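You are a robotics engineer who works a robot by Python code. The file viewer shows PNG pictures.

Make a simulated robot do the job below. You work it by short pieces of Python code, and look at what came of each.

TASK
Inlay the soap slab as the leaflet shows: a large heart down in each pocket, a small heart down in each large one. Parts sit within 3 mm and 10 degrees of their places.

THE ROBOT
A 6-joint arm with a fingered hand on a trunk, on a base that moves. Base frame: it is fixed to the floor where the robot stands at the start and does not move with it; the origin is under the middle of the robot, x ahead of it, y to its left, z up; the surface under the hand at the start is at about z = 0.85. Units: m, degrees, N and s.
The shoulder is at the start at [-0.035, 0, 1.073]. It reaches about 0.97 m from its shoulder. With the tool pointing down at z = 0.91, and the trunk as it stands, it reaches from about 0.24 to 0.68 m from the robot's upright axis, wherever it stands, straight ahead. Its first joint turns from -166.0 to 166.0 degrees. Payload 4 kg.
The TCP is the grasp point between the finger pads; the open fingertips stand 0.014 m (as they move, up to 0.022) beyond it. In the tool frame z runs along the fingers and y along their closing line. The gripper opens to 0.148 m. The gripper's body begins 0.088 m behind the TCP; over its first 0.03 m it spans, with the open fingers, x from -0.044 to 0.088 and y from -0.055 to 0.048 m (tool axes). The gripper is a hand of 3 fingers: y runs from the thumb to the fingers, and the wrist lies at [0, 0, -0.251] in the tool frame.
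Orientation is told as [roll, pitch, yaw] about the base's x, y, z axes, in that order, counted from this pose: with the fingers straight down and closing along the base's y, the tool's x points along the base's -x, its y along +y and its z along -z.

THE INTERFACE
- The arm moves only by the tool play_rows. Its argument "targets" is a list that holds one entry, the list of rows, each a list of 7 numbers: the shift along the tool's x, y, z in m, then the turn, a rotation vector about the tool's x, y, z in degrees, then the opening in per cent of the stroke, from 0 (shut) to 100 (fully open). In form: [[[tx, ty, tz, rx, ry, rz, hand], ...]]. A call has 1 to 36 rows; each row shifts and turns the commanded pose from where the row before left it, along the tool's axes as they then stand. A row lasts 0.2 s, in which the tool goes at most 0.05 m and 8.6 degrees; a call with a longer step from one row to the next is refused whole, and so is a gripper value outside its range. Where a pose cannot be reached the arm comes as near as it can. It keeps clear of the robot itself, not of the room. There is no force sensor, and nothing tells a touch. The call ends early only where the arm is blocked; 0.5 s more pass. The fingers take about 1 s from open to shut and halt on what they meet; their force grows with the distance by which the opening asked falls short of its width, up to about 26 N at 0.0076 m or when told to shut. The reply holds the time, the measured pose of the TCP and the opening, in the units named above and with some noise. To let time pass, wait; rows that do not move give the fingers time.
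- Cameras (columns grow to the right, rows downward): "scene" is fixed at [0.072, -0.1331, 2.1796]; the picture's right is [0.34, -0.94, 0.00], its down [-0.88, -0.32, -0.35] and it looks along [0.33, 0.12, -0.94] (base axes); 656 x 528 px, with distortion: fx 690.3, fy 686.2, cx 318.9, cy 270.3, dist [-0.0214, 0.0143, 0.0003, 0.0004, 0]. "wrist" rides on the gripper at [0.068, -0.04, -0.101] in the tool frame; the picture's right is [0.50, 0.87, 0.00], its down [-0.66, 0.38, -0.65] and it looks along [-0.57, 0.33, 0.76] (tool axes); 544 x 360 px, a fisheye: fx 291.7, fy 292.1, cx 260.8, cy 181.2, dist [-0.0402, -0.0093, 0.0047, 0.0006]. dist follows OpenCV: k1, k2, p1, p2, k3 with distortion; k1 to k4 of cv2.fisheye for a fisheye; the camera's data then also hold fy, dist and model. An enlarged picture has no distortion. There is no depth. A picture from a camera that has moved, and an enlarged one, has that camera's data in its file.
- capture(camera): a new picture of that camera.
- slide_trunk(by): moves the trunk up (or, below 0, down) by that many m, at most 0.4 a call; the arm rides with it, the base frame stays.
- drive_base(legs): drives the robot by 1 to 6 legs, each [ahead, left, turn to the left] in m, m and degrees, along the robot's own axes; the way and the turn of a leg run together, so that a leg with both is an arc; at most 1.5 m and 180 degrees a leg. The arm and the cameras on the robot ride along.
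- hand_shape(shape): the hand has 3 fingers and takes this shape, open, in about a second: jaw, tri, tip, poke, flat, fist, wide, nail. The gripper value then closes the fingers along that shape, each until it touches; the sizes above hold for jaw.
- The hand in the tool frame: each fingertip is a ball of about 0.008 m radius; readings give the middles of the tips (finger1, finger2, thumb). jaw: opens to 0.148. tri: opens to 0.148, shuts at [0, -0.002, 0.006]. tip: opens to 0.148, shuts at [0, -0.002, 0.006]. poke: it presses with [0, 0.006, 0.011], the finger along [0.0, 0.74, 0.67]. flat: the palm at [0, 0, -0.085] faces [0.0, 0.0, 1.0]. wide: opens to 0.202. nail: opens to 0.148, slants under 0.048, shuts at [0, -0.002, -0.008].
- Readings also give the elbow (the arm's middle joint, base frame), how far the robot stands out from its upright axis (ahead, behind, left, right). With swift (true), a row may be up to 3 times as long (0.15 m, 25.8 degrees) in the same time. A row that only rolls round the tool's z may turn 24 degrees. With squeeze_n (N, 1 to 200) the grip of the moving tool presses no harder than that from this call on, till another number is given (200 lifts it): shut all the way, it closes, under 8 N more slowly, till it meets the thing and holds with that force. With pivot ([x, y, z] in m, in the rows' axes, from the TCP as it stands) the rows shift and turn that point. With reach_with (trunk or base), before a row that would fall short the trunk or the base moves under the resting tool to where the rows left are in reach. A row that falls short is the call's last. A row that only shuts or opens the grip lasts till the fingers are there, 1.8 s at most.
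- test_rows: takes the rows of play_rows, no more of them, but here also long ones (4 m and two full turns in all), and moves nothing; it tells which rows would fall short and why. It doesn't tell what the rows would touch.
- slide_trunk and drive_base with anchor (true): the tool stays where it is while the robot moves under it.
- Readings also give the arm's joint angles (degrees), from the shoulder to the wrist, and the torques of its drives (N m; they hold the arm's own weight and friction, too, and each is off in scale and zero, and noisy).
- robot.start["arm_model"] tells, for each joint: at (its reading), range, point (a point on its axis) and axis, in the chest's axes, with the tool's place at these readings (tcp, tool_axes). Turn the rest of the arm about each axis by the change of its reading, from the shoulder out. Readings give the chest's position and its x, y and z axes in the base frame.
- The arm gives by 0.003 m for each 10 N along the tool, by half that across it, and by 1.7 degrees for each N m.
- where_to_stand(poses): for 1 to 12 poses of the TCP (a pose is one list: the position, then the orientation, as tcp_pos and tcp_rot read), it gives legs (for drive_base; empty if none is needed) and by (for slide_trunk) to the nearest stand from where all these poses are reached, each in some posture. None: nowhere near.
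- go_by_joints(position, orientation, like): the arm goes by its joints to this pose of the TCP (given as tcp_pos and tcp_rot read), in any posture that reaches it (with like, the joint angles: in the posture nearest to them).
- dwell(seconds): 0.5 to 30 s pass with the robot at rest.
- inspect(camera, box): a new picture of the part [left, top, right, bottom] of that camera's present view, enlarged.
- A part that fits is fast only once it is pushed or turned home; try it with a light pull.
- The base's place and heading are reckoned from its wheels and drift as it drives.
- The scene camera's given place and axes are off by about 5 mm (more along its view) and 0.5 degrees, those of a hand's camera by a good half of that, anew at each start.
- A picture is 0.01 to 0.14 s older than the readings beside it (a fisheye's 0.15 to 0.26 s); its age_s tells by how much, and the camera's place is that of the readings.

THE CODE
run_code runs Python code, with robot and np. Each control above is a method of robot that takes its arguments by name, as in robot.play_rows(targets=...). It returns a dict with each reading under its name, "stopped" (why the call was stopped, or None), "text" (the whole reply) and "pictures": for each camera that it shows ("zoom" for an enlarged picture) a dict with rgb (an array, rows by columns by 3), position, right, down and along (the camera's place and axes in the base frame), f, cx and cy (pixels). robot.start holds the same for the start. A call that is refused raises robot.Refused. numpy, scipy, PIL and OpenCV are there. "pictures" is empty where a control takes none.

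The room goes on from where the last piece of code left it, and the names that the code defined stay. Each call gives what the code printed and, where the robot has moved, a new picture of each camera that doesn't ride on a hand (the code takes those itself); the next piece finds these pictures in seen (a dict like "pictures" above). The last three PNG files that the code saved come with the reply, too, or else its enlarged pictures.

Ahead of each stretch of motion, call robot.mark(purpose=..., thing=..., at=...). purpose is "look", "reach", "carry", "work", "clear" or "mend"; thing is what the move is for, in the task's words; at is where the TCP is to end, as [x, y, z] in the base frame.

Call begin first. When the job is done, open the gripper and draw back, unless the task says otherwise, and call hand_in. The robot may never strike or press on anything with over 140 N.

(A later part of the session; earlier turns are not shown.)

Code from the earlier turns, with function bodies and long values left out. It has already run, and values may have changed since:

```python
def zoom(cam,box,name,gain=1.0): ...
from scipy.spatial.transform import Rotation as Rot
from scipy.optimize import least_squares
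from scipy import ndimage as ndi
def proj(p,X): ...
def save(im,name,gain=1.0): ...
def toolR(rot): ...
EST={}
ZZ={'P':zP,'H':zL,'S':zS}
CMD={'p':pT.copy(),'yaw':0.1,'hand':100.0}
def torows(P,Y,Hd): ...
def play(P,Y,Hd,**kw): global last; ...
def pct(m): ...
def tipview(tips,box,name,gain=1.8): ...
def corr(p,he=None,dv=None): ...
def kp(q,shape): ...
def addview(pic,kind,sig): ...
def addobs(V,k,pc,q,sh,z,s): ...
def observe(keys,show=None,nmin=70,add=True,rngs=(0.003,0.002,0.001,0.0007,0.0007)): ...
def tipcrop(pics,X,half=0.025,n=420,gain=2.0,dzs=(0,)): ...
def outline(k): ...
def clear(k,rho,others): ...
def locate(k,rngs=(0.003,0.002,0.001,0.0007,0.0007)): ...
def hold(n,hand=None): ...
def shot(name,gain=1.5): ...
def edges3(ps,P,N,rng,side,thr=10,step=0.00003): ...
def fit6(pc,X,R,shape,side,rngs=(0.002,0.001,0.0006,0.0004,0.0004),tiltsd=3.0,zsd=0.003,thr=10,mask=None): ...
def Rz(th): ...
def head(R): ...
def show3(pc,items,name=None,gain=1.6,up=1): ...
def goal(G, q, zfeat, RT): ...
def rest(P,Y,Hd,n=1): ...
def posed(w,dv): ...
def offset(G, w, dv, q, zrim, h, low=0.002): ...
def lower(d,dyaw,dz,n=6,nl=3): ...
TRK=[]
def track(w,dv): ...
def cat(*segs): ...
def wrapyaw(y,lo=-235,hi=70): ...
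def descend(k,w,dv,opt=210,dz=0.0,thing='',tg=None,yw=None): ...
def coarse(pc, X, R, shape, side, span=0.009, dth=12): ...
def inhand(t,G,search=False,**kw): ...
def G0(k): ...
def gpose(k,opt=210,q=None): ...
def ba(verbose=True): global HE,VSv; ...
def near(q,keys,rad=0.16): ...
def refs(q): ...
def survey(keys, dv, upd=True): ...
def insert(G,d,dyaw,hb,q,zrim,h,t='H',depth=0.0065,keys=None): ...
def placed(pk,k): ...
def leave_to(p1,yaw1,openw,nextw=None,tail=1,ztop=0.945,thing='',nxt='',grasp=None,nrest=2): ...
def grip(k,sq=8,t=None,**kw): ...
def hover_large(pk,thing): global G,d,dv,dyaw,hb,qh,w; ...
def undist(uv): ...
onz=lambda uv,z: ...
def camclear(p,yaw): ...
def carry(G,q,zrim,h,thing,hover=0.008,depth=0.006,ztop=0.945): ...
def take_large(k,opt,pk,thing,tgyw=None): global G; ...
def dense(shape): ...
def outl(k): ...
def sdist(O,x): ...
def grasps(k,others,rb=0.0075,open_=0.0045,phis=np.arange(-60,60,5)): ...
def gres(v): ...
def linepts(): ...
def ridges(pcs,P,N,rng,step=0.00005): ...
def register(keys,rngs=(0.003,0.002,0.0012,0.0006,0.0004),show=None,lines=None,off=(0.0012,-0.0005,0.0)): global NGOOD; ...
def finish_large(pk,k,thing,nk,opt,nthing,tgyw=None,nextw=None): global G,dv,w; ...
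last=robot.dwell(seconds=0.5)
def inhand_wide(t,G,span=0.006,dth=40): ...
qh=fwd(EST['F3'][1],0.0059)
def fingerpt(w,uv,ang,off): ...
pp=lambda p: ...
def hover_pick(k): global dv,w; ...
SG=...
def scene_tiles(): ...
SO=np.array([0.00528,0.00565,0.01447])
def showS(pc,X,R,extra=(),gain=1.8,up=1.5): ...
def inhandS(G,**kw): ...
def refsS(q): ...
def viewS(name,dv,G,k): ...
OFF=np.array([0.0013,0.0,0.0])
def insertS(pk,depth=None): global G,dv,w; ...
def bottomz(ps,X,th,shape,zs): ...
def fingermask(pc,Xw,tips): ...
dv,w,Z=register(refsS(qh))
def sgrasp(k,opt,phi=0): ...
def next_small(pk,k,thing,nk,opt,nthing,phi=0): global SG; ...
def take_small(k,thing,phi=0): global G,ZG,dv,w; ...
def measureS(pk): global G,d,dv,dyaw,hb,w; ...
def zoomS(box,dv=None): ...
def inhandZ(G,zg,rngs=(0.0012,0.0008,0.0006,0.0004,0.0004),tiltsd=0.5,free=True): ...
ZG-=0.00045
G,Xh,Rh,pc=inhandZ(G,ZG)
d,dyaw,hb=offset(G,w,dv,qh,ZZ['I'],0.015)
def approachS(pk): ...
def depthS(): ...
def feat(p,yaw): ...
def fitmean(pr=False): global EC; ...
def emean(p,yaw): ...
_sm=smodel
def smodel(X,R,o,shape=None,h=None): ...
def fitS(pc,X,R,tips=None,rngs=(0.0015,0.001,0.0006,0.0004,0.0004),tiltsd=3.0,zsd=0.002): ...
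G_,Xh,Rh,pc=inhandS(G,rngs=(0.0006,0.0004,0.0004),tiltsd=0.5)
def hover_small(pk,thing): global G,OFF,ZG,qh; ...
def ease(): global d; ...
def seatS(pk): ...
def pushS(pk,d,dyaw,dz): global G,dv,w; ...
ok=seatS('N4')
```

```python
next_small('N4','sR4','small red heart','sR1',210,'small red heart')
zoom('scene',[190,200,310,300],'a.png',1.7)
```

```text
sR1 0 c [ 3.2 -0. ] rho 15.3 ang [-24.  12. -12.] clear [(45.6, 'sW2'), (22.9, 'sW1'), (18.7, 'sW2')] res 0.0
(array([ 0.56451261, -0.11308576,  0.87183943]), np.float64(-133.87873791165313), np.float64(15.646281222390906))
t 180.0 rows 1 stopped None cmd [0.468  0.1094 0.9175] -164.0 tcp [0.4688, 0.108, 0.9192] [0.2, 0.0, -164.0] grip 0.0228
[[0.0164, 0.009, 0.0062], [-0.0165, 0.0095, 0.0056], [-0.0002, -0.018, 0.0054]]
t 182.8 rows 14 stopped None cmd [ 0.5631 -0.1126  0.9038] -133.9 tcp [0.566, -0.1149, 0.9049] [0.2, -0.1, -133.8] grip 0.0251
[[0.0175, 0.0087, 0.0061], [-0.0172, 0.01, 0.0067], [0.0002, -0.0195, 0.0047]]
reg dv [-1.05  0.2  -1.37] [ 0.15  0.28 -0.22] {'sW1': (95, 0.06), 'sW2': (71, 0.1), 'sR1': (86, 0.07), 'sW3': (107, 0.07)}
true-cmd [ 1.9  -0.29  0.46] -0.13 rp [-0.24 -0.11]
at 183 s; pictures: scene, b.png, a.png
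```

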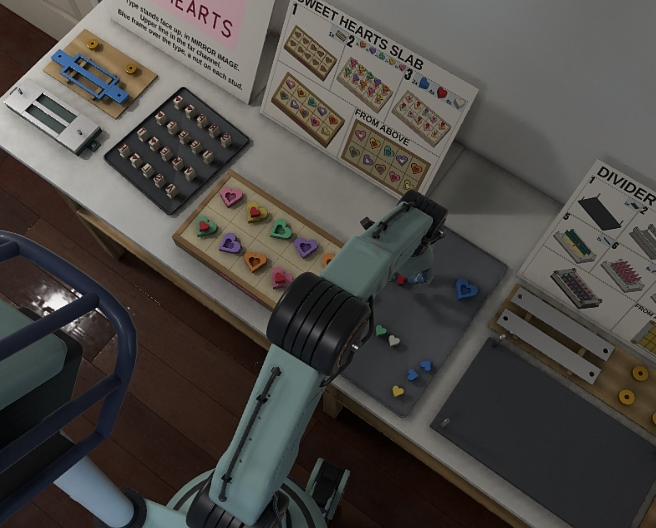

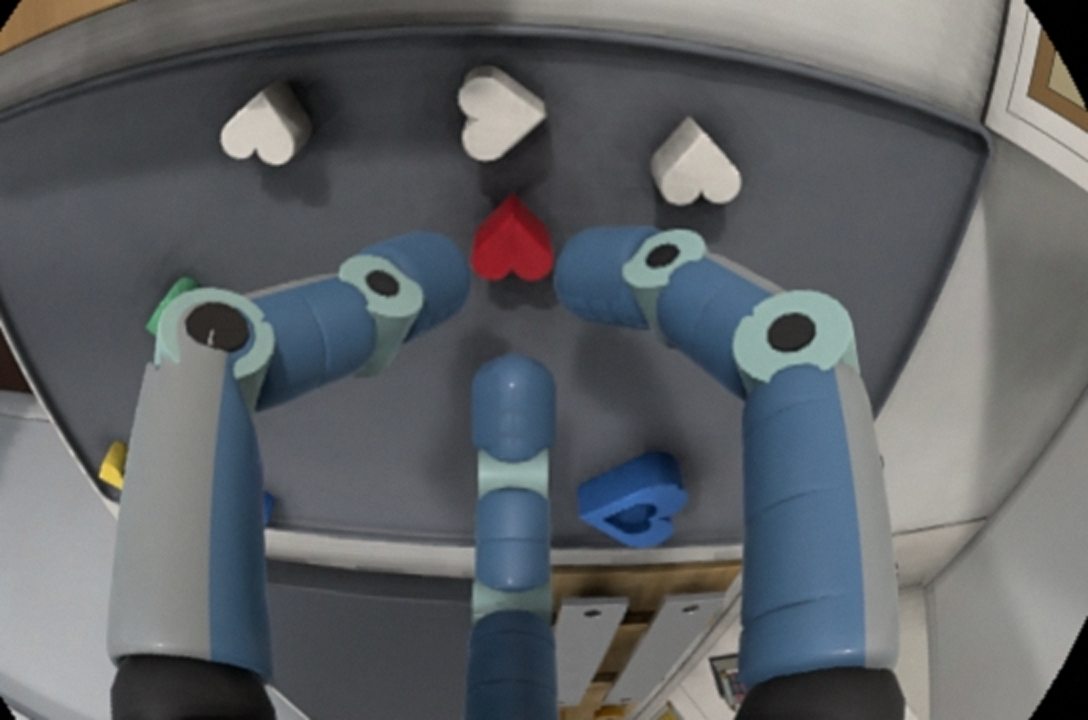

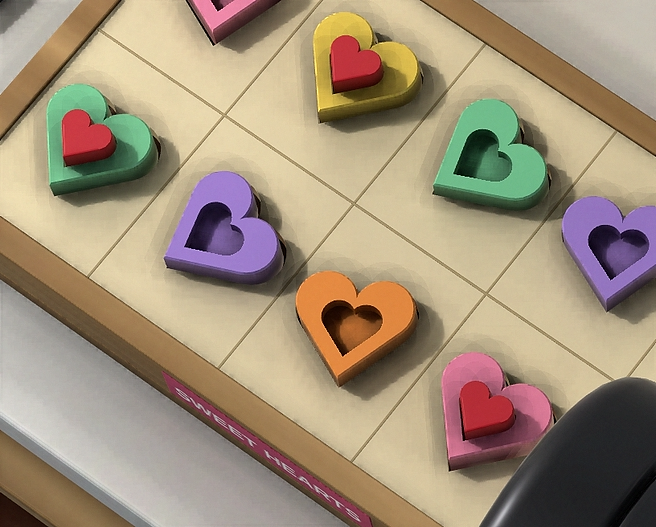

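```python
GZS=0.0009; SG=(SG[0]+[0,0,0.0003],SG[1],SG[2])
if take_small('sR1','small red heart'): hover_small('F5','small red heart')
```

```text
descend [ -0.5  -0.2 -32.2] 0.13
t 184.2 rows 5 stopped None cmd [ 0.5626 -0.1128  0.8717] -133.7 tcp [0.564, -0.1139, 0.8727] [0.2, -0.1, -133.9] grip 0.0251
t 185.4 rows 1 stopped None cmd [ 0.5626 -0.1128  0.8717] -133.7 tcp [0.564, -0.114, 0.8727] [0.2, -0.1, -133.9] grip 0.0147
rho [12.1 14.2 13.7] z [0.0054 0.0055 0.004 ]
reg dv [-0.36  0.74 -1.5 ] [-0.14 -0.03 -0.04] {'B': (120, 0.03), 'sW1': (87, 0.07), 'sW2': (77, 0.09), 'sW3': (97, 0.07), 'sg': (73, 0.05), 'sW4': (13, 0.13)}
true-cmd [2.27 0.75 0.71] -0.11 rp [ 0.19 -0.12]
zg 1.15
inhand [-3.7   1.99  0.94] head 75.97 tilt [-0.3  -0.01] z 0.873 err 0.03 [35, 25, 16, 0]
inhand [-3.78  2.03  1.04] head 75.91 tilt [-0.28 -0.04] z 0.8729 err 0.029 [36, 23, 15, 0]
t 189.7 rows 21 stopped None cmd [0.5295 0.0251 0.927 ] -45.3 tcp [0.5309, 0.0238, 0.9291] [0.1, -0.1, -45.2] grip 0.0146
inhand [-3.55  2.06  0.54] head 165.11 tilt [ 0.07 -0.35] z 0.9282 err 0.032 [27, 23, 12, 0]
inhand [-3.6   2.11  0.64] head 165.18 tilt [ 0.09 -0.32] z 0.9281 err 0.039 [29, 23, 12, 0]
reg dv [-1.28 -1.15 -1.29] [-0.03  0.03 -0.05] {'iF3': (120, 0.02), 'iF4': (58, 0.03), 'iF5': (27, 0.03), 'lines': (48, 0.03)}
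true-cmd [1.09 0.09 0.44] 0.04 rp [-0.04  0.09]
offset [ 0.19 -0.21] turn -0.66 bottom over rim 5.53 tilt [ 0.1 -0.3]
at 190 s; pictures: scene, b.png, c.png, a.png
```

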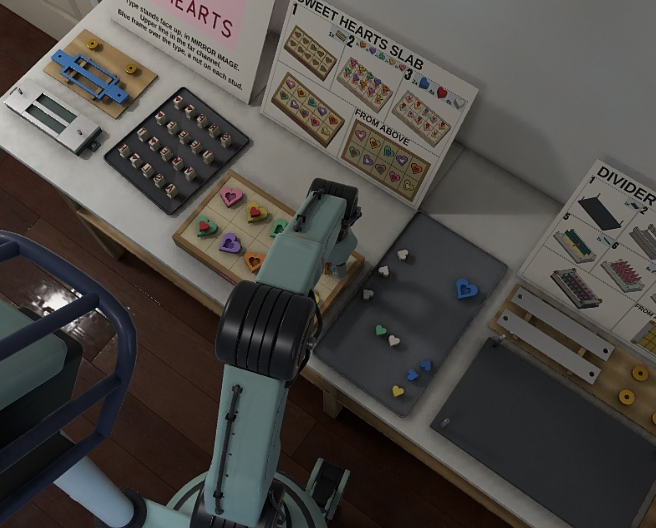

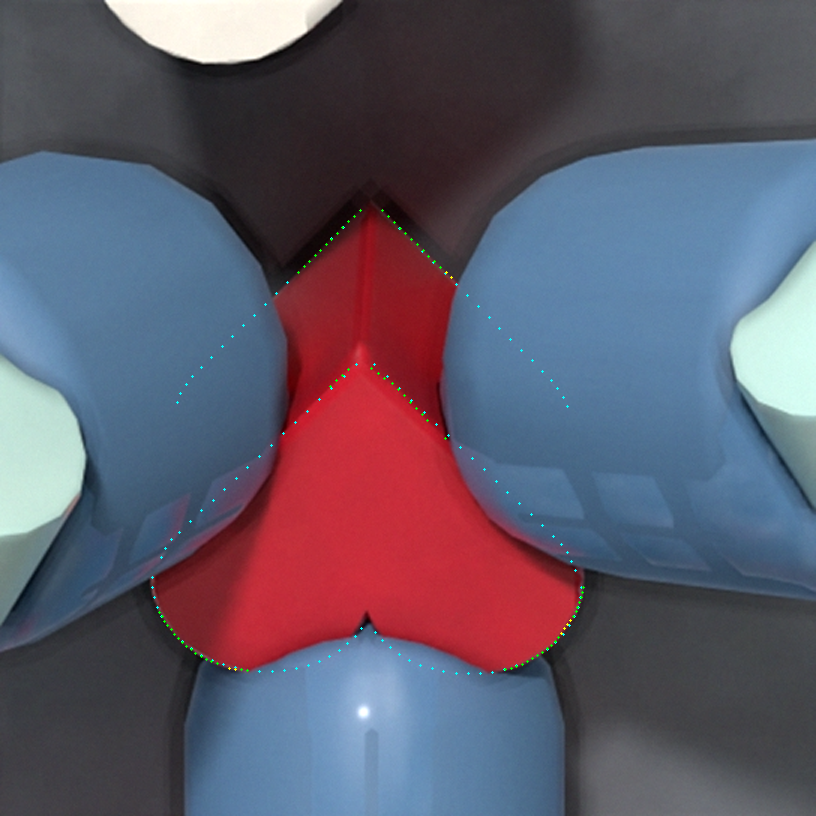

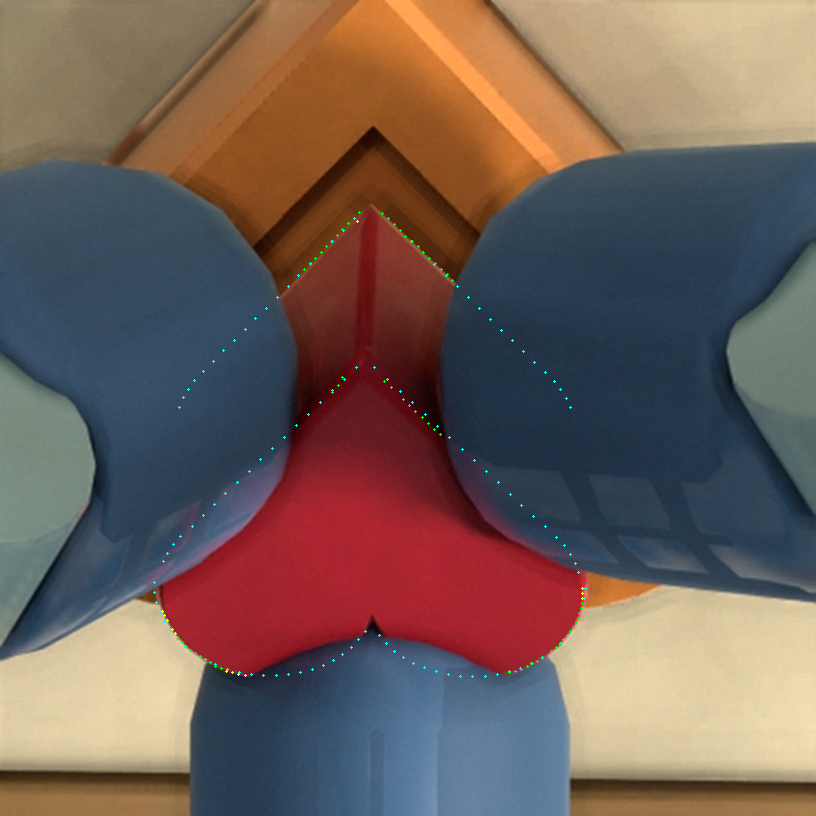

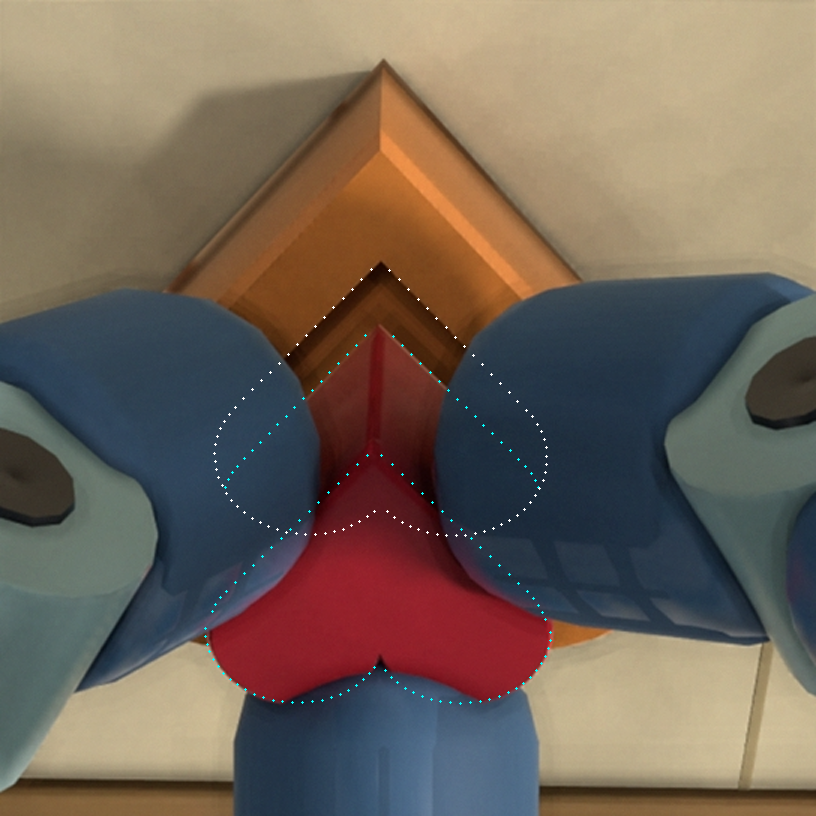

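```python
ease(); d[1]-=0.0001
ok=pushS('F5',d,-1.0,hb+depthS())
if ok: next_small('F5','sR1','small red heart','sW4',210,'small white heart')
```

```text
dev [-0.09 -0.02] shift [ 0.15 -0.2   0.  ]
t 191.0 rows 6 stopped None cmd [0.5297 0.0248 0.9182] -46.3 tcp [0.531, 0.0244, 0.9184] [0.0, -0.1, -46.0] grip 0.0147
inhand [-3.42  2.24  0.64] head 167.27 tilt [0.1  0.02] z 0.9193 err 0.032 [28, 12, 15, 0]
reg dv [ 0.24  0.79 -1.82] [0.22 0.03 0.1 ] {'iF3': (120, 0.02), 'iF4': (52, 0.01), 'iF5': (14, 0.15), 'lines': (49, 0.03)}
true-cmd [ 1.98  0.34 -0.04] 0.19 rp [0.11 0.1 ]
offset [-0.77 -0.23] turn -2.9 bottom over rim -3.72 tilt [ 0.1 -0.2]
torque change [-0.11  0.25] OK
sW4 0 c [ 3.2 -0. ] rho 15.3 ang [-24.  12. -12.] clear [(22.9, 'sg'), (14.6, 'sg'), (41.3, 'sg')] res 0.0
(array([ 0.43590901, -0.13947687,  0.87213943]), np.float64(-38.619498017031134), np.float64(15.646281382346775))
t 192.3 rows 1 stopped None cmd [0.5297 0.0248 0.9182] -46.3 tcp [0.5311, 0.0244, 0.9185] [0.0, -0.1, -46.0] grip 0.0245
[[0.0158, 0.0089, 0.0049], [-0.0176, 0.0093, 0.0054], [0.0005, -0.0187, 0.0047]]
t 195.2 rows 13 stopped None cmd [ 0.4345 -0.139   0.9041] -38.6 tcp [0.4377, -0.1398, 0.9049] [-0.3, 0.1, -38.4] grip 0.0233
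[[0.017, 0.0085, 0.0047], [-0.0176, 0.0093, 0.0054], [0.0003, -0.0197, 0.0057]]
reg dv [ 0.41 -2.21 -1.47] [-0.03  0.   -0.02] {'sW3': (13, 0.11), 'sg': (6, 0.25), 'sW4': (95, 0.07), 'sB1': (99, 0.07), 'sB2': (88, 0.04)}
true-cmd [ 2.83 -0.55  0.46] 0.35 rp [-0.25  0.05]
at 195 s; pictures: scene, a.png, b.png
```

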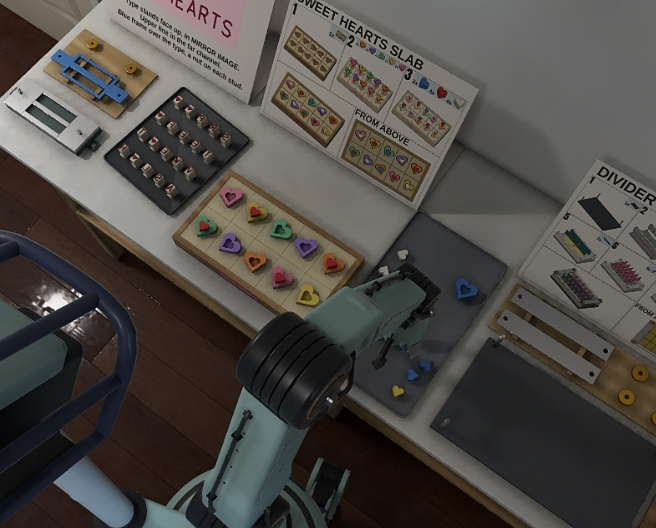

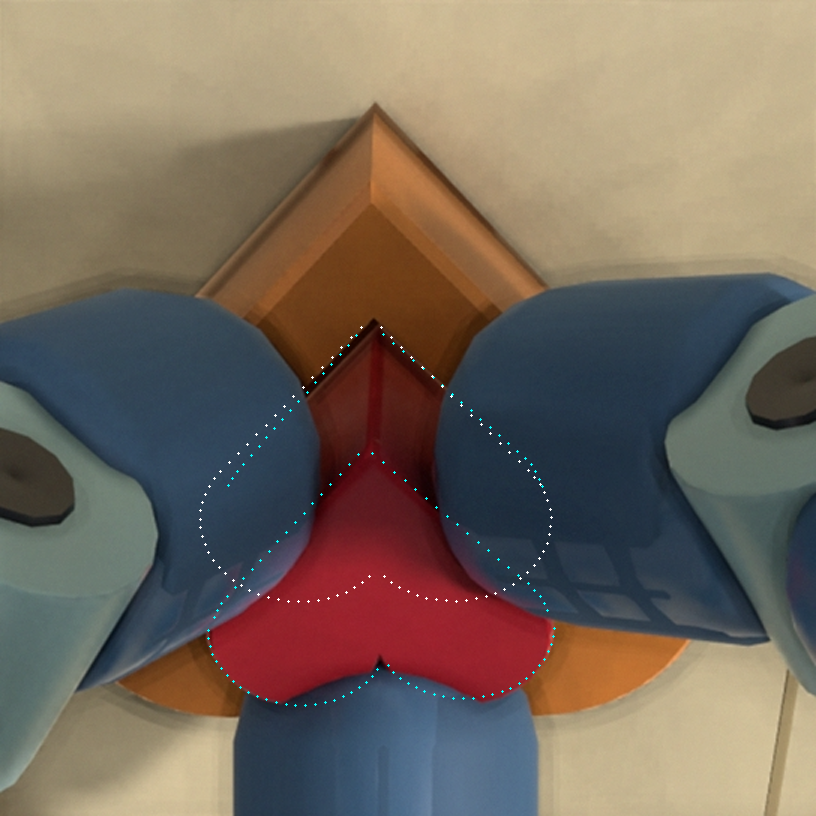

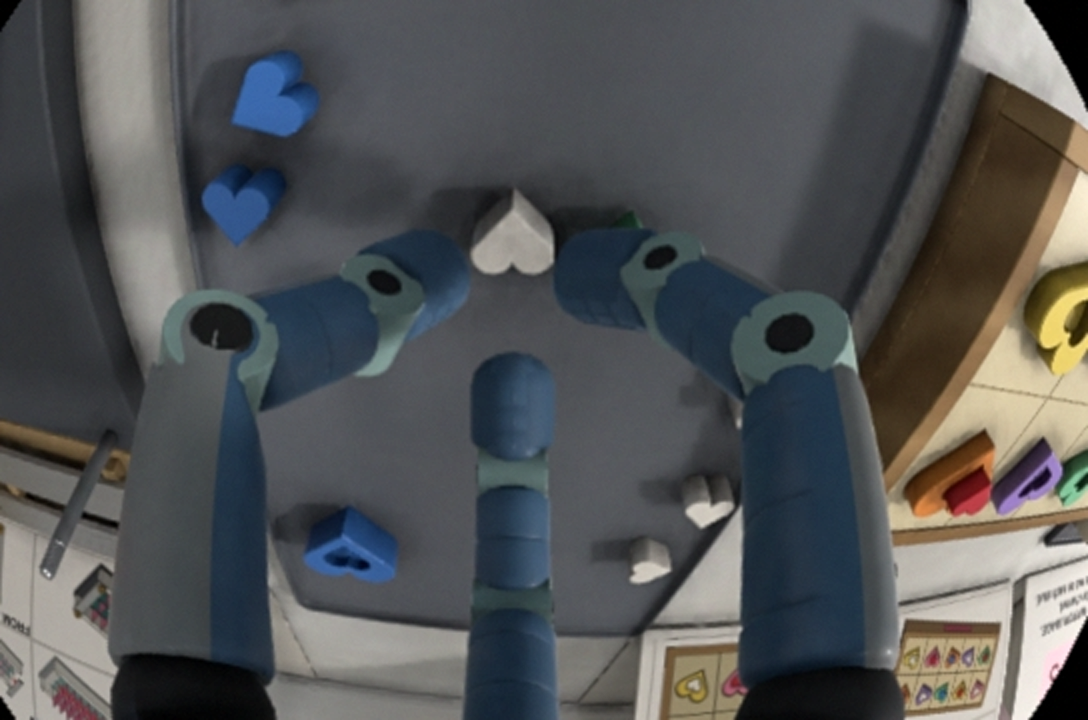

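```python
if take_small('sW4','small white heart'): hover_small('F1','small white heart')
```

```text
descend [ -1.4   0.1 -32.5] -0.35
t 196.5 rows 5 stopped None cmd [ 0.4331 -0.1389  0.8717] -39.0 tcp [0.4344, -0.141, 0.8718] [-0.2, -0.1, -38.8] grip 0.0233
t 197.8 rows 1 stopped None cmd [ 0.4331 -0.1389  0.8717] -39.0 tcp [0.4345, -0.141, 0.872] [-0.2, -0.1, -38.8] grip 0.0132
rho [13.7 14.1 11.7] z [0.0049 0.0055 0.005 ]
reg dv [ 1.44  0.27 -0.49] [ 0.16 -0.13  0.02] {'sW3': (1, 0.25), 'sg': (60, 0.03), 'sB1': (81, 0.11), 'sB2': (92, 0.06)}
true-cmd [ 2.14 -1.11  0.15] 0.24 rp [-0.09 -0.03]
zg 0.59
inhand [-3.17  3.08 -0.45] head 171.2 tilt [ 0.11 -0.06] z 0.8728 err 0.022 [38, 24, 6, 0]
inhand [-3.54  3.33  0.07] head 171.6 tilt [ 0.32 -0.08] z 0.8722 err 0.037 [35, 9, 9, 0]
t 202.1 rows 21 stopped None cmd [0.6009 0.2689 0.926 ] -20.9 tcp [0.6014, 0.2688, 0.9279] [-0.1, 0.1, -20.7] grip 0.0131
inhand [-3.54  2.79 -0.5 ] head -172.63 tilt [0.08 0.05] z 0.9281 err 0.018 [30, 24, 12, 0]
inhand [-3.7   2.94 -0.15] head -172.35 tilt [0.16 0.06] z 0.9277 err 0.019 [22, 24, 12, 0]
reg dv [ 1.54  0.42 -0.32] [0.08 0.04 0.02] {'iF1': (24, 0.01), 'iF3': (120, 0.02), 'lines': (55, 0.02)}
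true-cmd [ 0.62 -0.56  1.26] 0.26 rp [-0.06  0.18]
offset [0.52 0.56] turn 1.75 bottom over rim 6.17 tilt [ 0.2 -0. ]
at 202 s; pictures: scene, b.png, c.png, a.png
```

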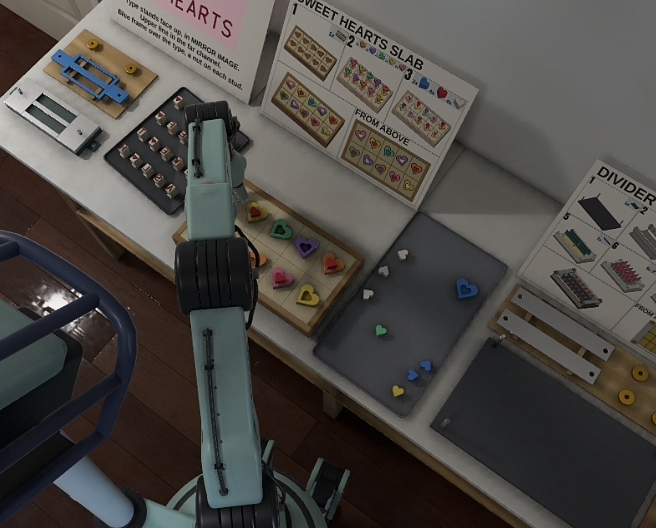

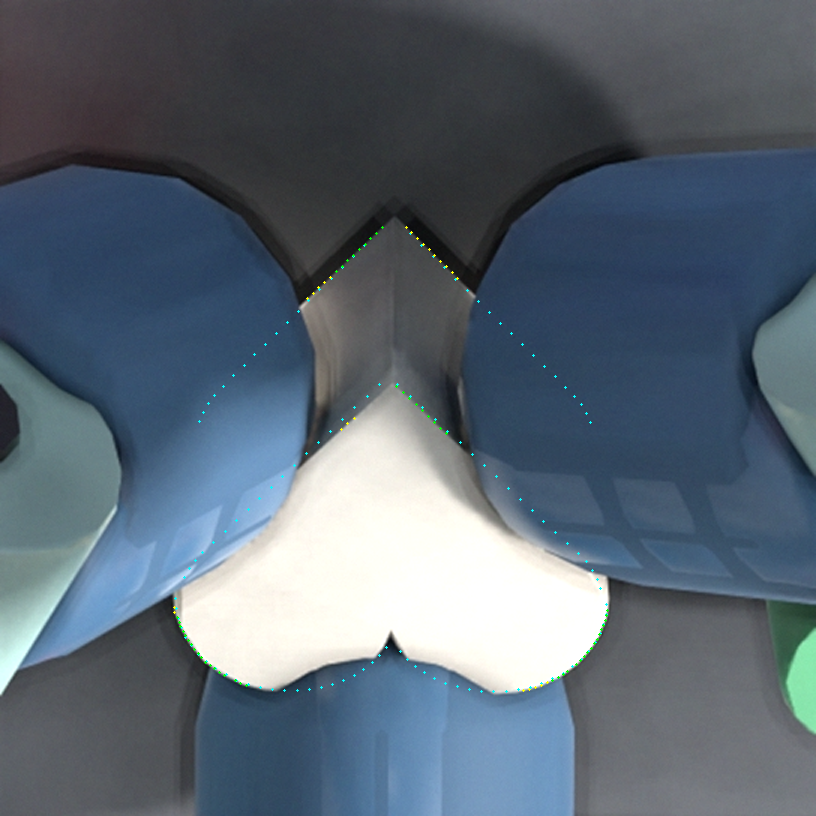

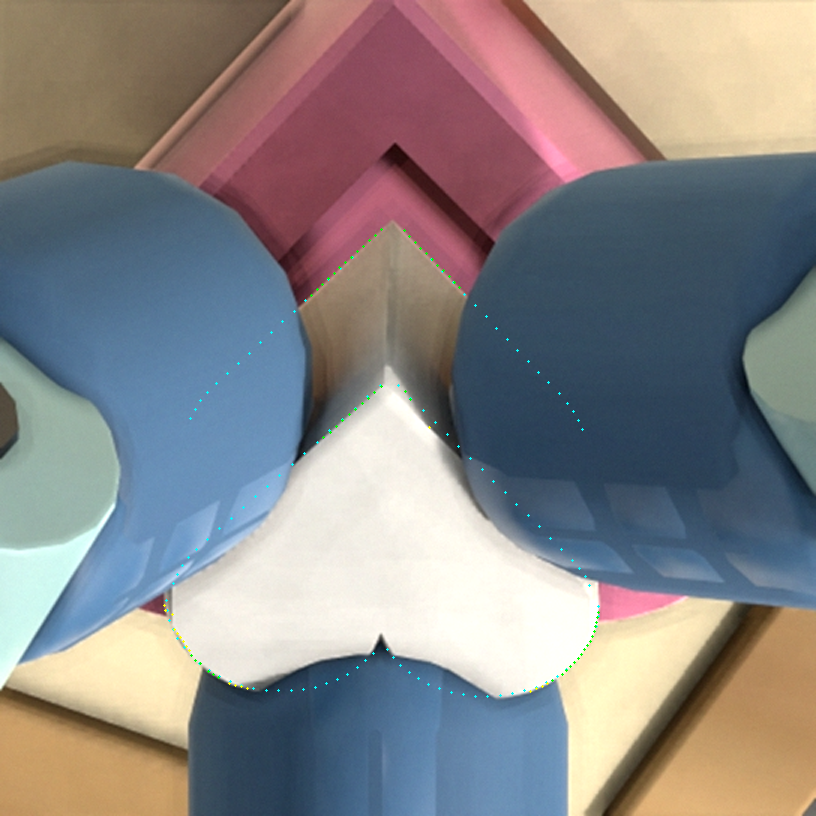

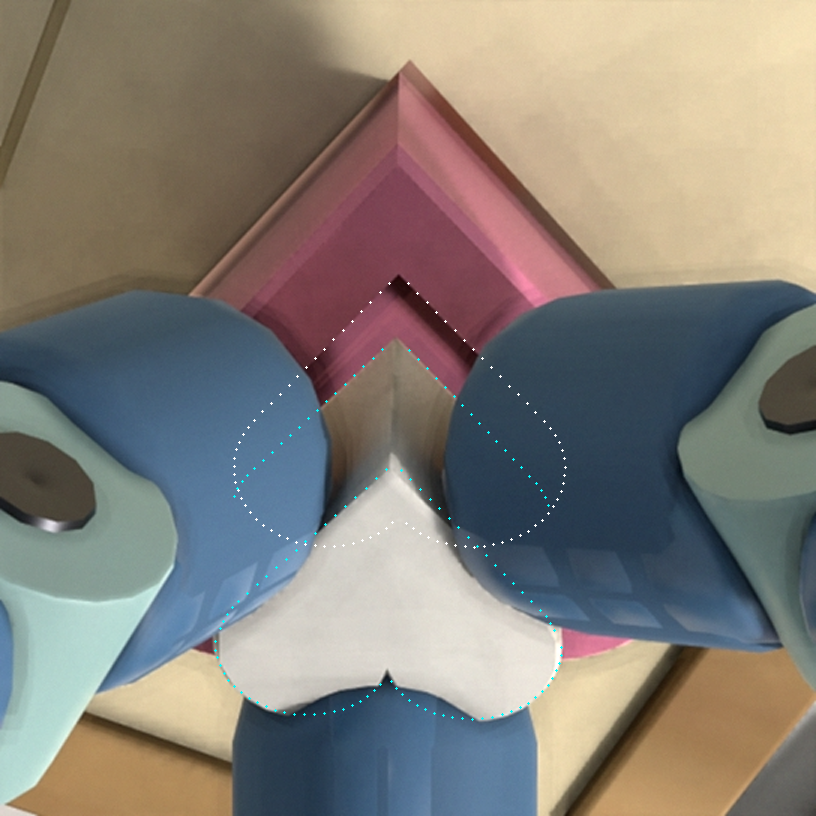

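```python
ok=seatS('F1')
```

```text
dev [-0.48 -0.22] shift [0.3  0.36 0.  ]
t 203.4 rows 6 stopped None cmd [0.6012 0.2693 0.9208] -19.5 tcp [0.6008, 0.2676, 0.9211] [-0.1, 0.2, -19.4] grip 0.0131
inhand [-3.59  2.83 -0.39] head -171.37 tilt [0.07 0.02] z 0.924 err 0.019 [41, 24, 11, 0]
inhand [-3.76  2.96 -0.1 ] head -171.21 tilt [0.14 0.08] z 0.9237 err 0.021 [35, 23, 11, 0]
reg dv [-0.35 -0.3  -2.12] [ 0.13 -0.12  0.09] {'iF1': (21, 0.03), 'iF3': (120, 0.01), 'lines': (56, 0.02)}
true-cmd [ 0.16 -0.87  0.63] 0.23 rp [-0.    0.19]
offset [0.61 0.44] turn 0.53 bottom over rim 0.32 tilt [ 0. -0.]
dev [-0.95 -0.52] shift [0.1  0.13 0.  ]
t 204.7 rows 6 stopped None cmd [0.6013 0.2694 0.9175] -19.2 tcp [0.6016, 0.2682, 0.9183] [-0.1, 0.1, -18.9] grip 0.0126
inhand [-3.74  2.86 -0.1 ] head -169.62 tilt [0.24 0.  ] z 0.9182 err 0.022 [39, 24, 17, 0]
reg dv [0.56 0.43 0.29] [ 0.15 -0.02 -0.09] {'iF1': (13, 0.13), 'iF3': (120, 0.01), 'lines': (53, 0.02)}
true-cmd [ 0.81 -0.22  0.91] 0.37 rp [-0.03  0.16]
offset [-0.03 -0.26] turn -0.87 bottom over rim -2.72 tilt [ 0.2 -0.1]
torque change [0.42 0.16] OK
at 205 s; pictures: scene, c.png, a.png
```

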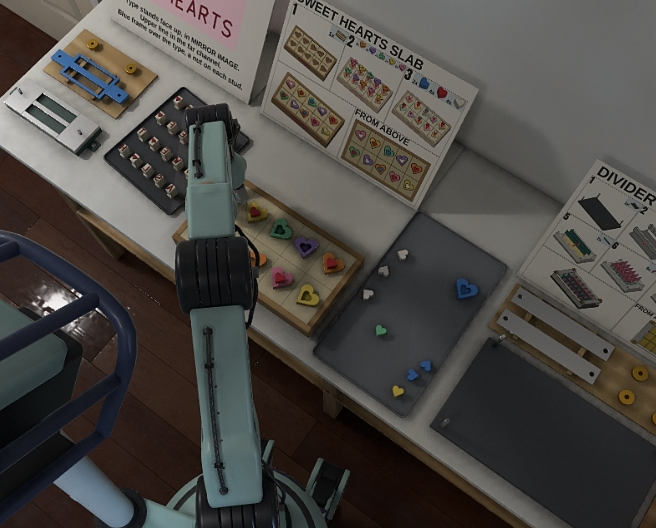

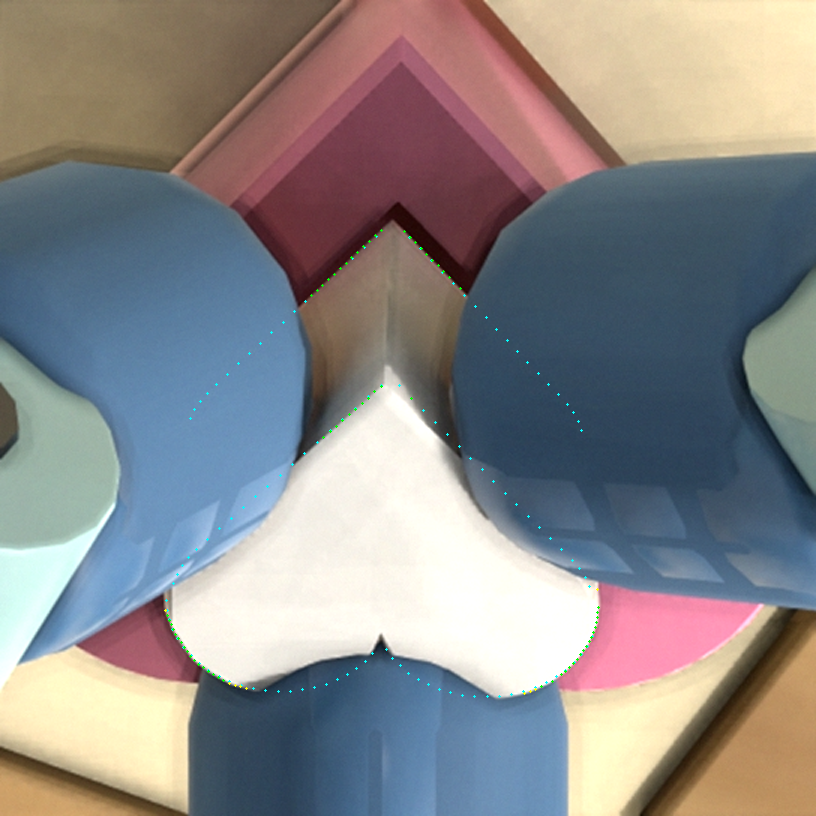

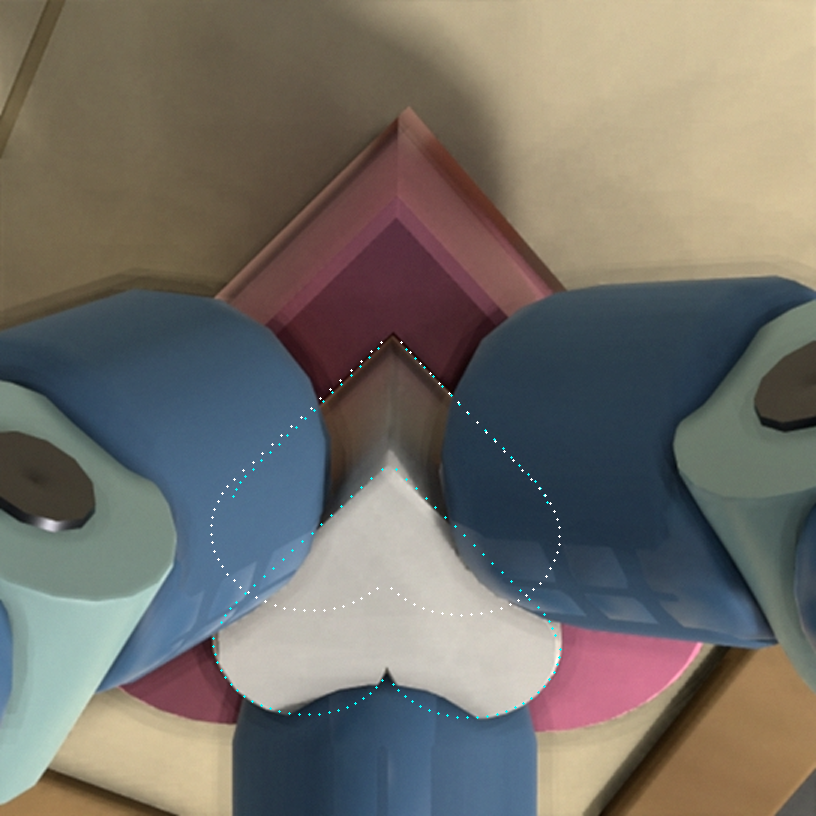

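```python
next_small('F1','sW4','small white heart','sB2',330,'small blue heart',phi=28)
zoom('scene',[190,170,310,270],'a.png',1.7)
```

```text
sB2 28 c [2.1 1. ] rho 17.2 ang [-20. -17. -10.] clear [(18.3, 'sy'), (24.2, 'sB1'), (13.1, 'sB1')] res 0.0
(array([ 0.38463417, -0.19335022,  0.87213943]), np.float64(-20.316407773559717), np.float64(18.18053737617298))
t 205.9 rows 1 stopped None cmd [0.6013 0.2694 0.9175] -19.2 tcp [0.6015, 0.2682, 0.9178] [-0.1, 0.1, -18.9] grip 0.0235
[[0.0167, 0.0089, 0.0054], [-0.0155, 0.0089, 0.0053], [-0.0002, -0.0189, 0.0058]]
t 210.0 rows 20 stopped None cmd [ 0.3832 -0.1929  0.9041] -20.3 tcp [0.385, -0.194, 0.905] [0.3, 0.0, -20.2] grip 0.0247
[[0.0179, 0.0106, 0.0061], [-0.0182, 0.0097, 0.0057], [0.0003, -0.0212, 0.0063]]
reg dv [ 1.78 -0.69 -0.87] [0.24 0.09 0.12] {'sg': (114, 0.05), 'sB1': (42, 0.05), 'sB2': (92, 0.08), 'sy': (118, 0.04)}
true-cmd [ 3.03 -1.27  0.42] 0.17 rp [0.4  0.09]
at 210 s; pictures: scene, b.png, a.png
```

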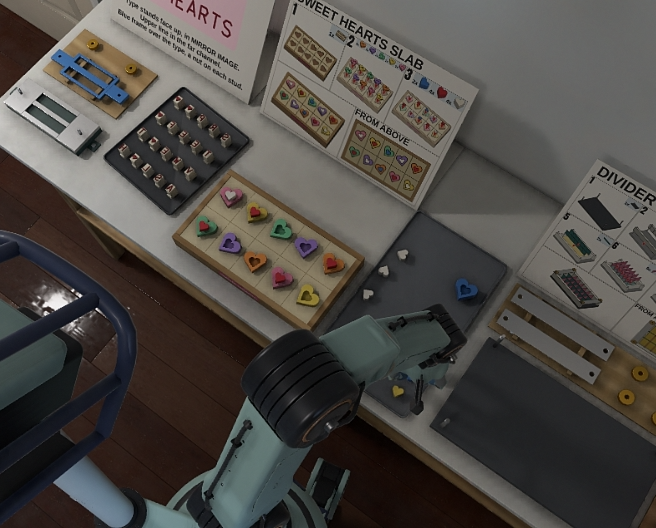

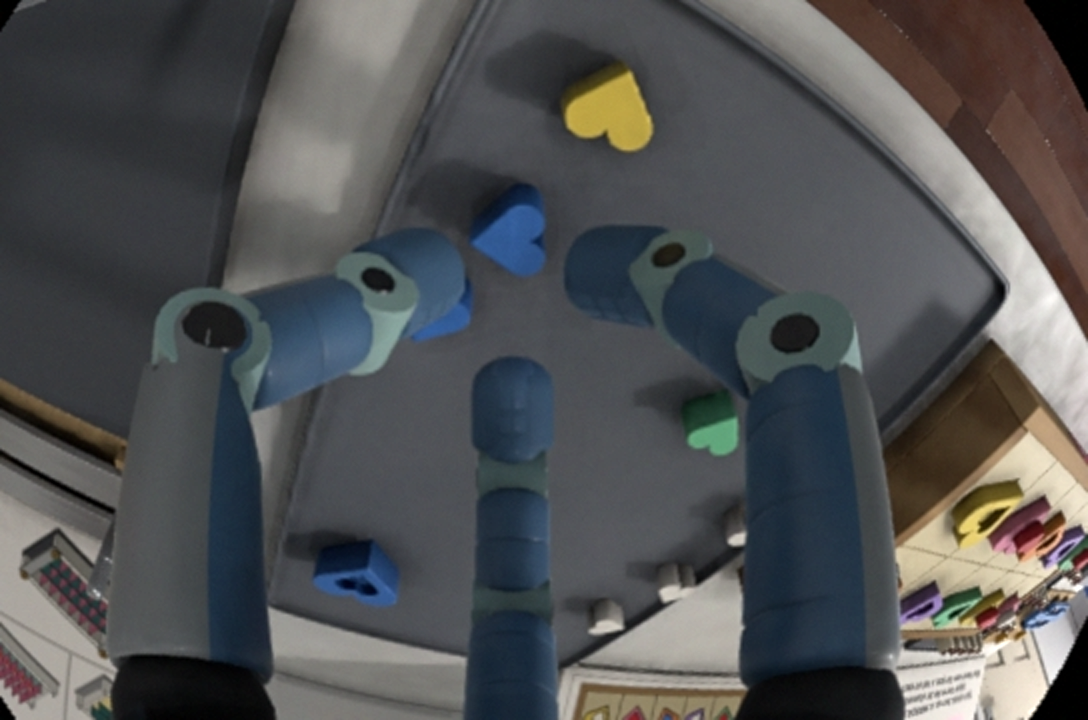

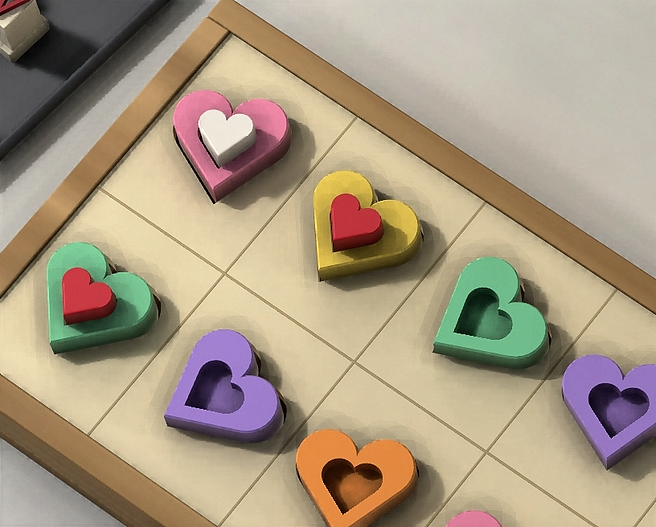

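```python
def trayease():
    global SG
    e=TRK[-1][2][:2]-np.array([0.0020,-0.0007]); SG=(SG[0]+np.r_[0.55*e,0],SG[1],SG[2])
trayease()
ok=take_small('sB2','small blue heart',phi=28); print(ok)
```

```text
descend [ -1.1   0.5 -32.4] -0.17
t 211.3 rows 5 stopped None cmd [ 0.3822 -0.1924  0.8717] -20.5 tcp [0.383, -0.1935, 0.8743] [0.3, 0.0, -20.2] grip 0.0247
t 212.4 rows 1 stopped None cmd [ 0.3822 -0.1924  0.8717] -20.5 tcp [0.3831, -0.1935, 0.8743] [0.2, 0.1, -20.2] grip 0.0117
t 213.5 rows 3 stopped None cmd [ 0.3822 -0.1924  0.8717] -20.5 tcp [0.3831, -0.1935, 0.8743] [0.2, 0.1, -20.2] grip 0.0112
rho [13.9 12.3 14.4] z [0.0061 0.0061 0.006 ]
reg dv [ 1.41 -1.66 -0.25] [-0.04 -0.02  0.09] {'sg': (37, 0.04), 'sB1': (62, 0.11), 'sy': (109, 0.04)}
true-cmd [ 2.69 -2.04  0.97] 0.3 rp [ 0.32 -0.02]
zg 1.45
inhand [3.35 1.78 0.49] head -54.3 tilt [0.04 0.02] z 0.8725 err 0.029 [40, 28, 17, 0]
inhand [3.06 1.98 0.97] head -54.05 tilt [ 0.   -0.03] z 0.872 err 0.029 [40, 18, 16, 0]
True
at 214 s; pictures: scene, b.png
```

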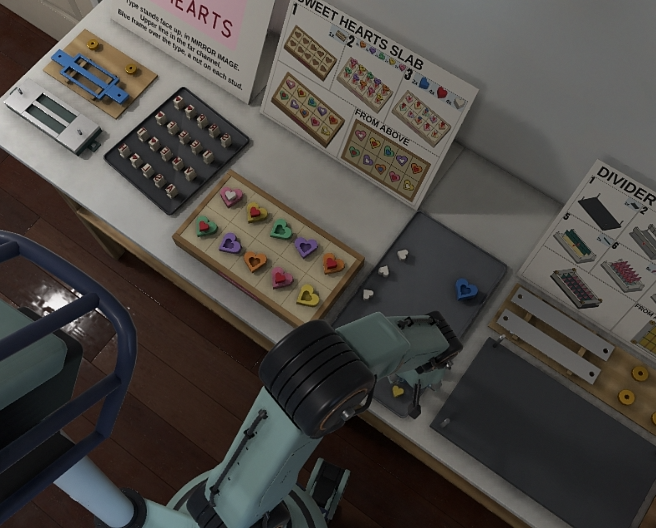

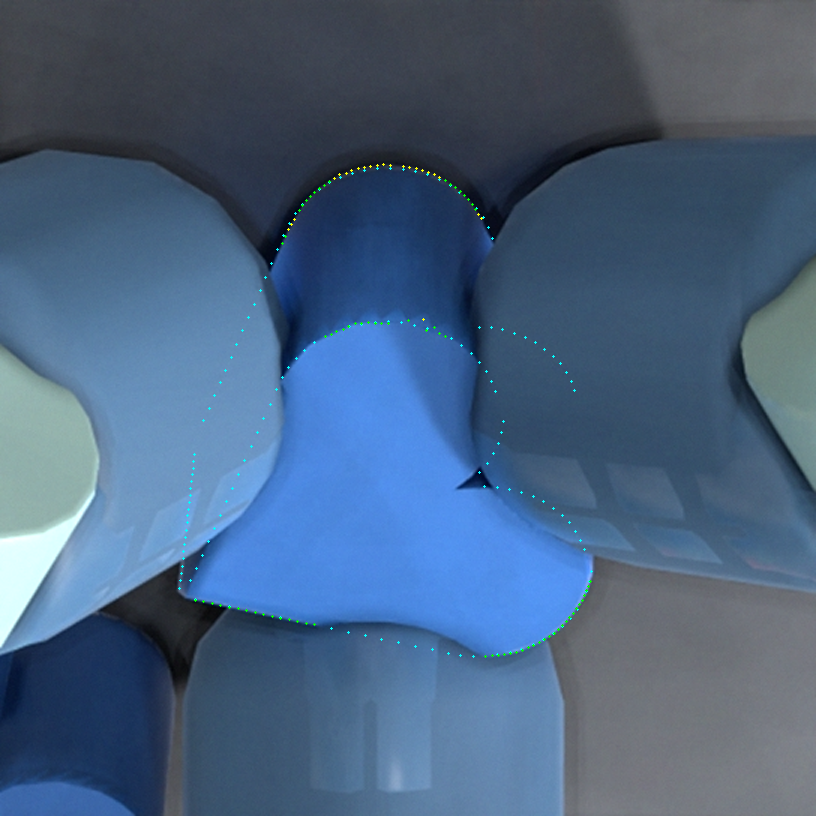

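```python
ZG+=0.0002
hover_small('N3','small blue heart')
```

```text
t 218.5 rows 24 stopped None cmd [0.4845 0.1689 0.9269] -137.3 tcp [0.4848, 0.1683, 0.9289] [0.1, -0.1, -137.0] grip 0.0119
inhand [3.41 1.76 0.4 ] head -169.17 tilt [ 0.03 -0.06] z 0.9276 err 0.024 [38, 24, 19, 0]
inhand [3.15 1.94 0.83] head -168.96 tilt [0.05 0.01] z 0.9272 err 0.03 [38, 15, 20, 0]
reg dv [ 0.22  0.57 -0.96] [-0.1   0.07 -0.05] {'iF3': (120, 0.01), 'iN3': (43, 0.01), 'iN5': (22, 0.07), 'lines': (66, 0.06)}
true-cmd [0.26 0.41 0.13] 0.35 rp [ 0.12 -0.14]
offset [1.  0.3] turn -2.02 bottom over rim 4.97 tilt [0.1 0.1]
at 219 s; pictures: scene, c.png, a.png
```

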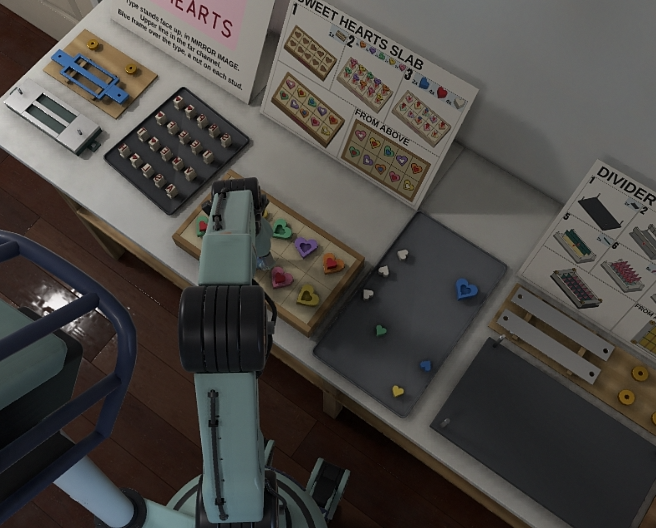

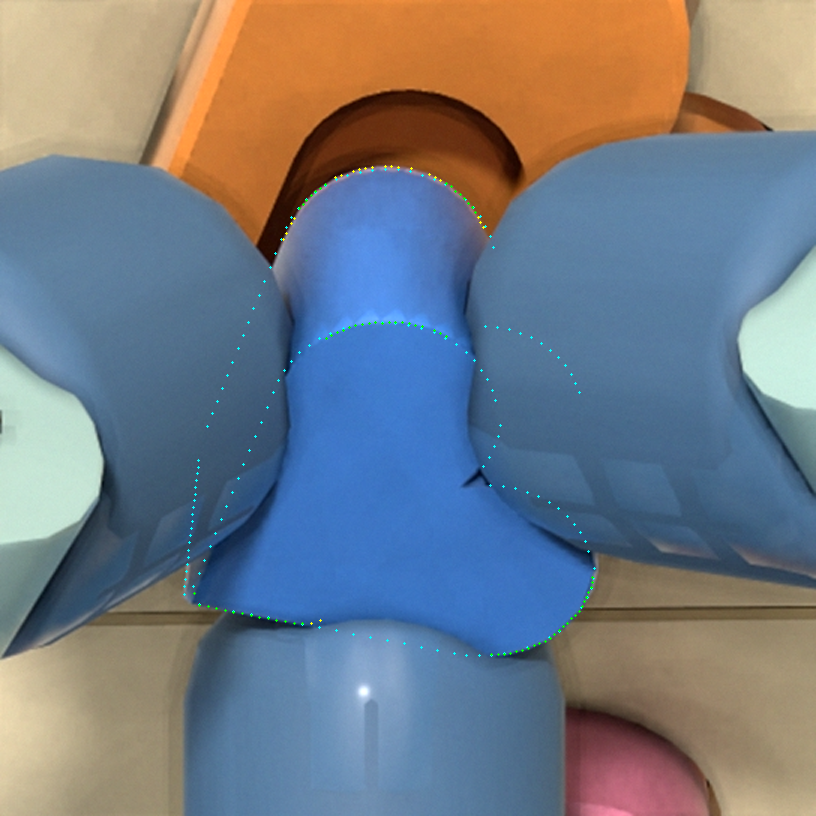

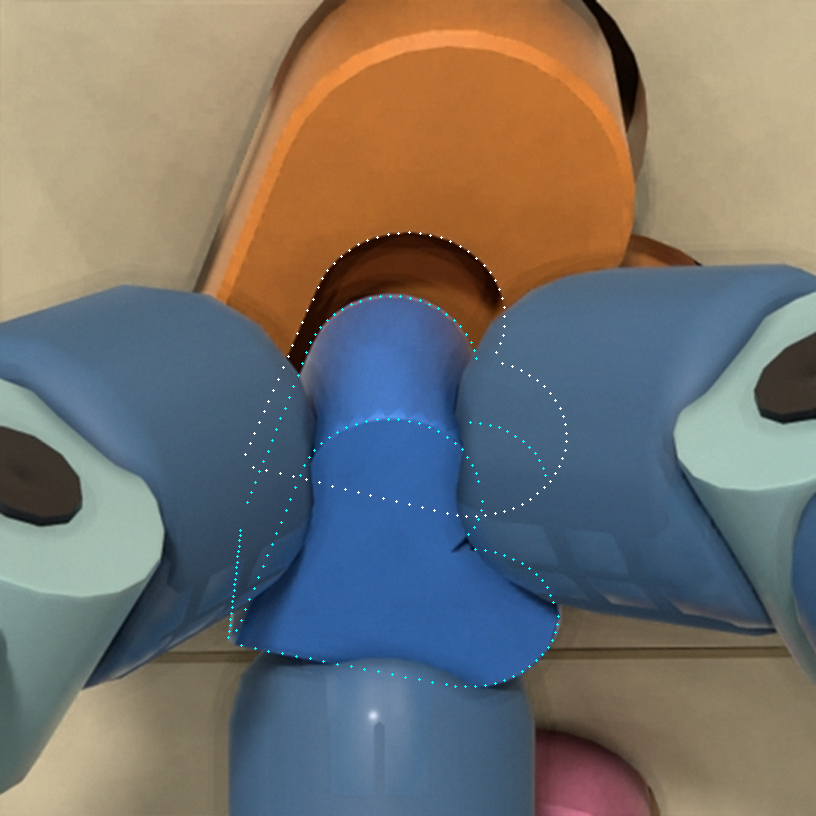

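```python
ZG=0.0016
G,Xh,Rh,pc=inhandZ(G,ZG); d,dyaw,hb=offset(G,w,dv,qh,ZZ['I'],0.015)
ok=seatS('N3')
```

```text
inhand [3.4  1.76 0.4 ] head -169.19 tilt [ 0.04 -0.06] z 0.9276 err 0.022 [37, 24, 19, 0]
inhand [3.05 2.02 1.  ] head -168.93 tilt [0.07 0.04] z 0.927 err 0.033 [38, 16, 21, 0]
offset [1.03 0.43] turn -2.06 bottom over rim 4.8 tilt [0.1 0.1]
dev [-1.03 -0.32] shift [0.46 0.31 0.  ]
t 219.8 rows 6 stopped None cmd [0.4849 0.1692 0.9231] -138.9 tcp [0.4857, 0.1681, 0.925] [0.3, 0.0, -138.6] grip 0.0112
inhand [3.39 1.9  0.36] head -171.29 tilt [ 0.01 -0.09] z 0.9236 err 0.03 [37, 28, 21, 0]
inhand [3.05 2.18 0.98] head -170.79 tilt [ 0.04 -0.05] z 0.923 err 0.043 [37, 13, 20, 0]
reg dv [-0.5   1.81 -0.42] [ 0.01  0.09 -0.01] {'iF3': (120, 0.01), 'iN3': (37, 0.01), 'iN5': (44, 0.02), 'lines': (59, 0.06)}
true-cmd [0.65 0.45 0.43] 0.29 rp [ 0.09 -0.09]
offset [0.07 0.2 ] turn -0.23 bottom over rim 1.32 tilt [ 0.1 -0.1]
dev [-0.65 -0.28] shift [-0.29  0.05  0.  ]
t 221.3 rows 6 stopped None cmd [0.4846 0.1693 0.9182] -139.0 tcp [0.4857, 0.1683, 0.9207] [0.3, 0.0, -138.6] grip 0.0113
inhand [3.05 2.22 0.98] head -170.48 tilt [ 0.08 -0.2 ] z 0.9181 err 0.026 [30, 25, 22, 0]
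reg dv [-0.09  0.77 -0.05] [-0.04  0.09  0.01] {'iF3': (120, 0.01), 'iN3': (30, 0.02), 'iN5': (45, 0.01), 'lines': (58, 0.09)}
true-cmd [0.17 0.14 0.81] 0.44 rp [ 0.14 -0.05]
offset [0.82 0.48] turn -0.56 bottom over rim -3.19 tilt [ 0.2 -0.2]
torque change [ 0.05 -0.15] OK
at 221 s; pictures: scene, c.png, a.png
```

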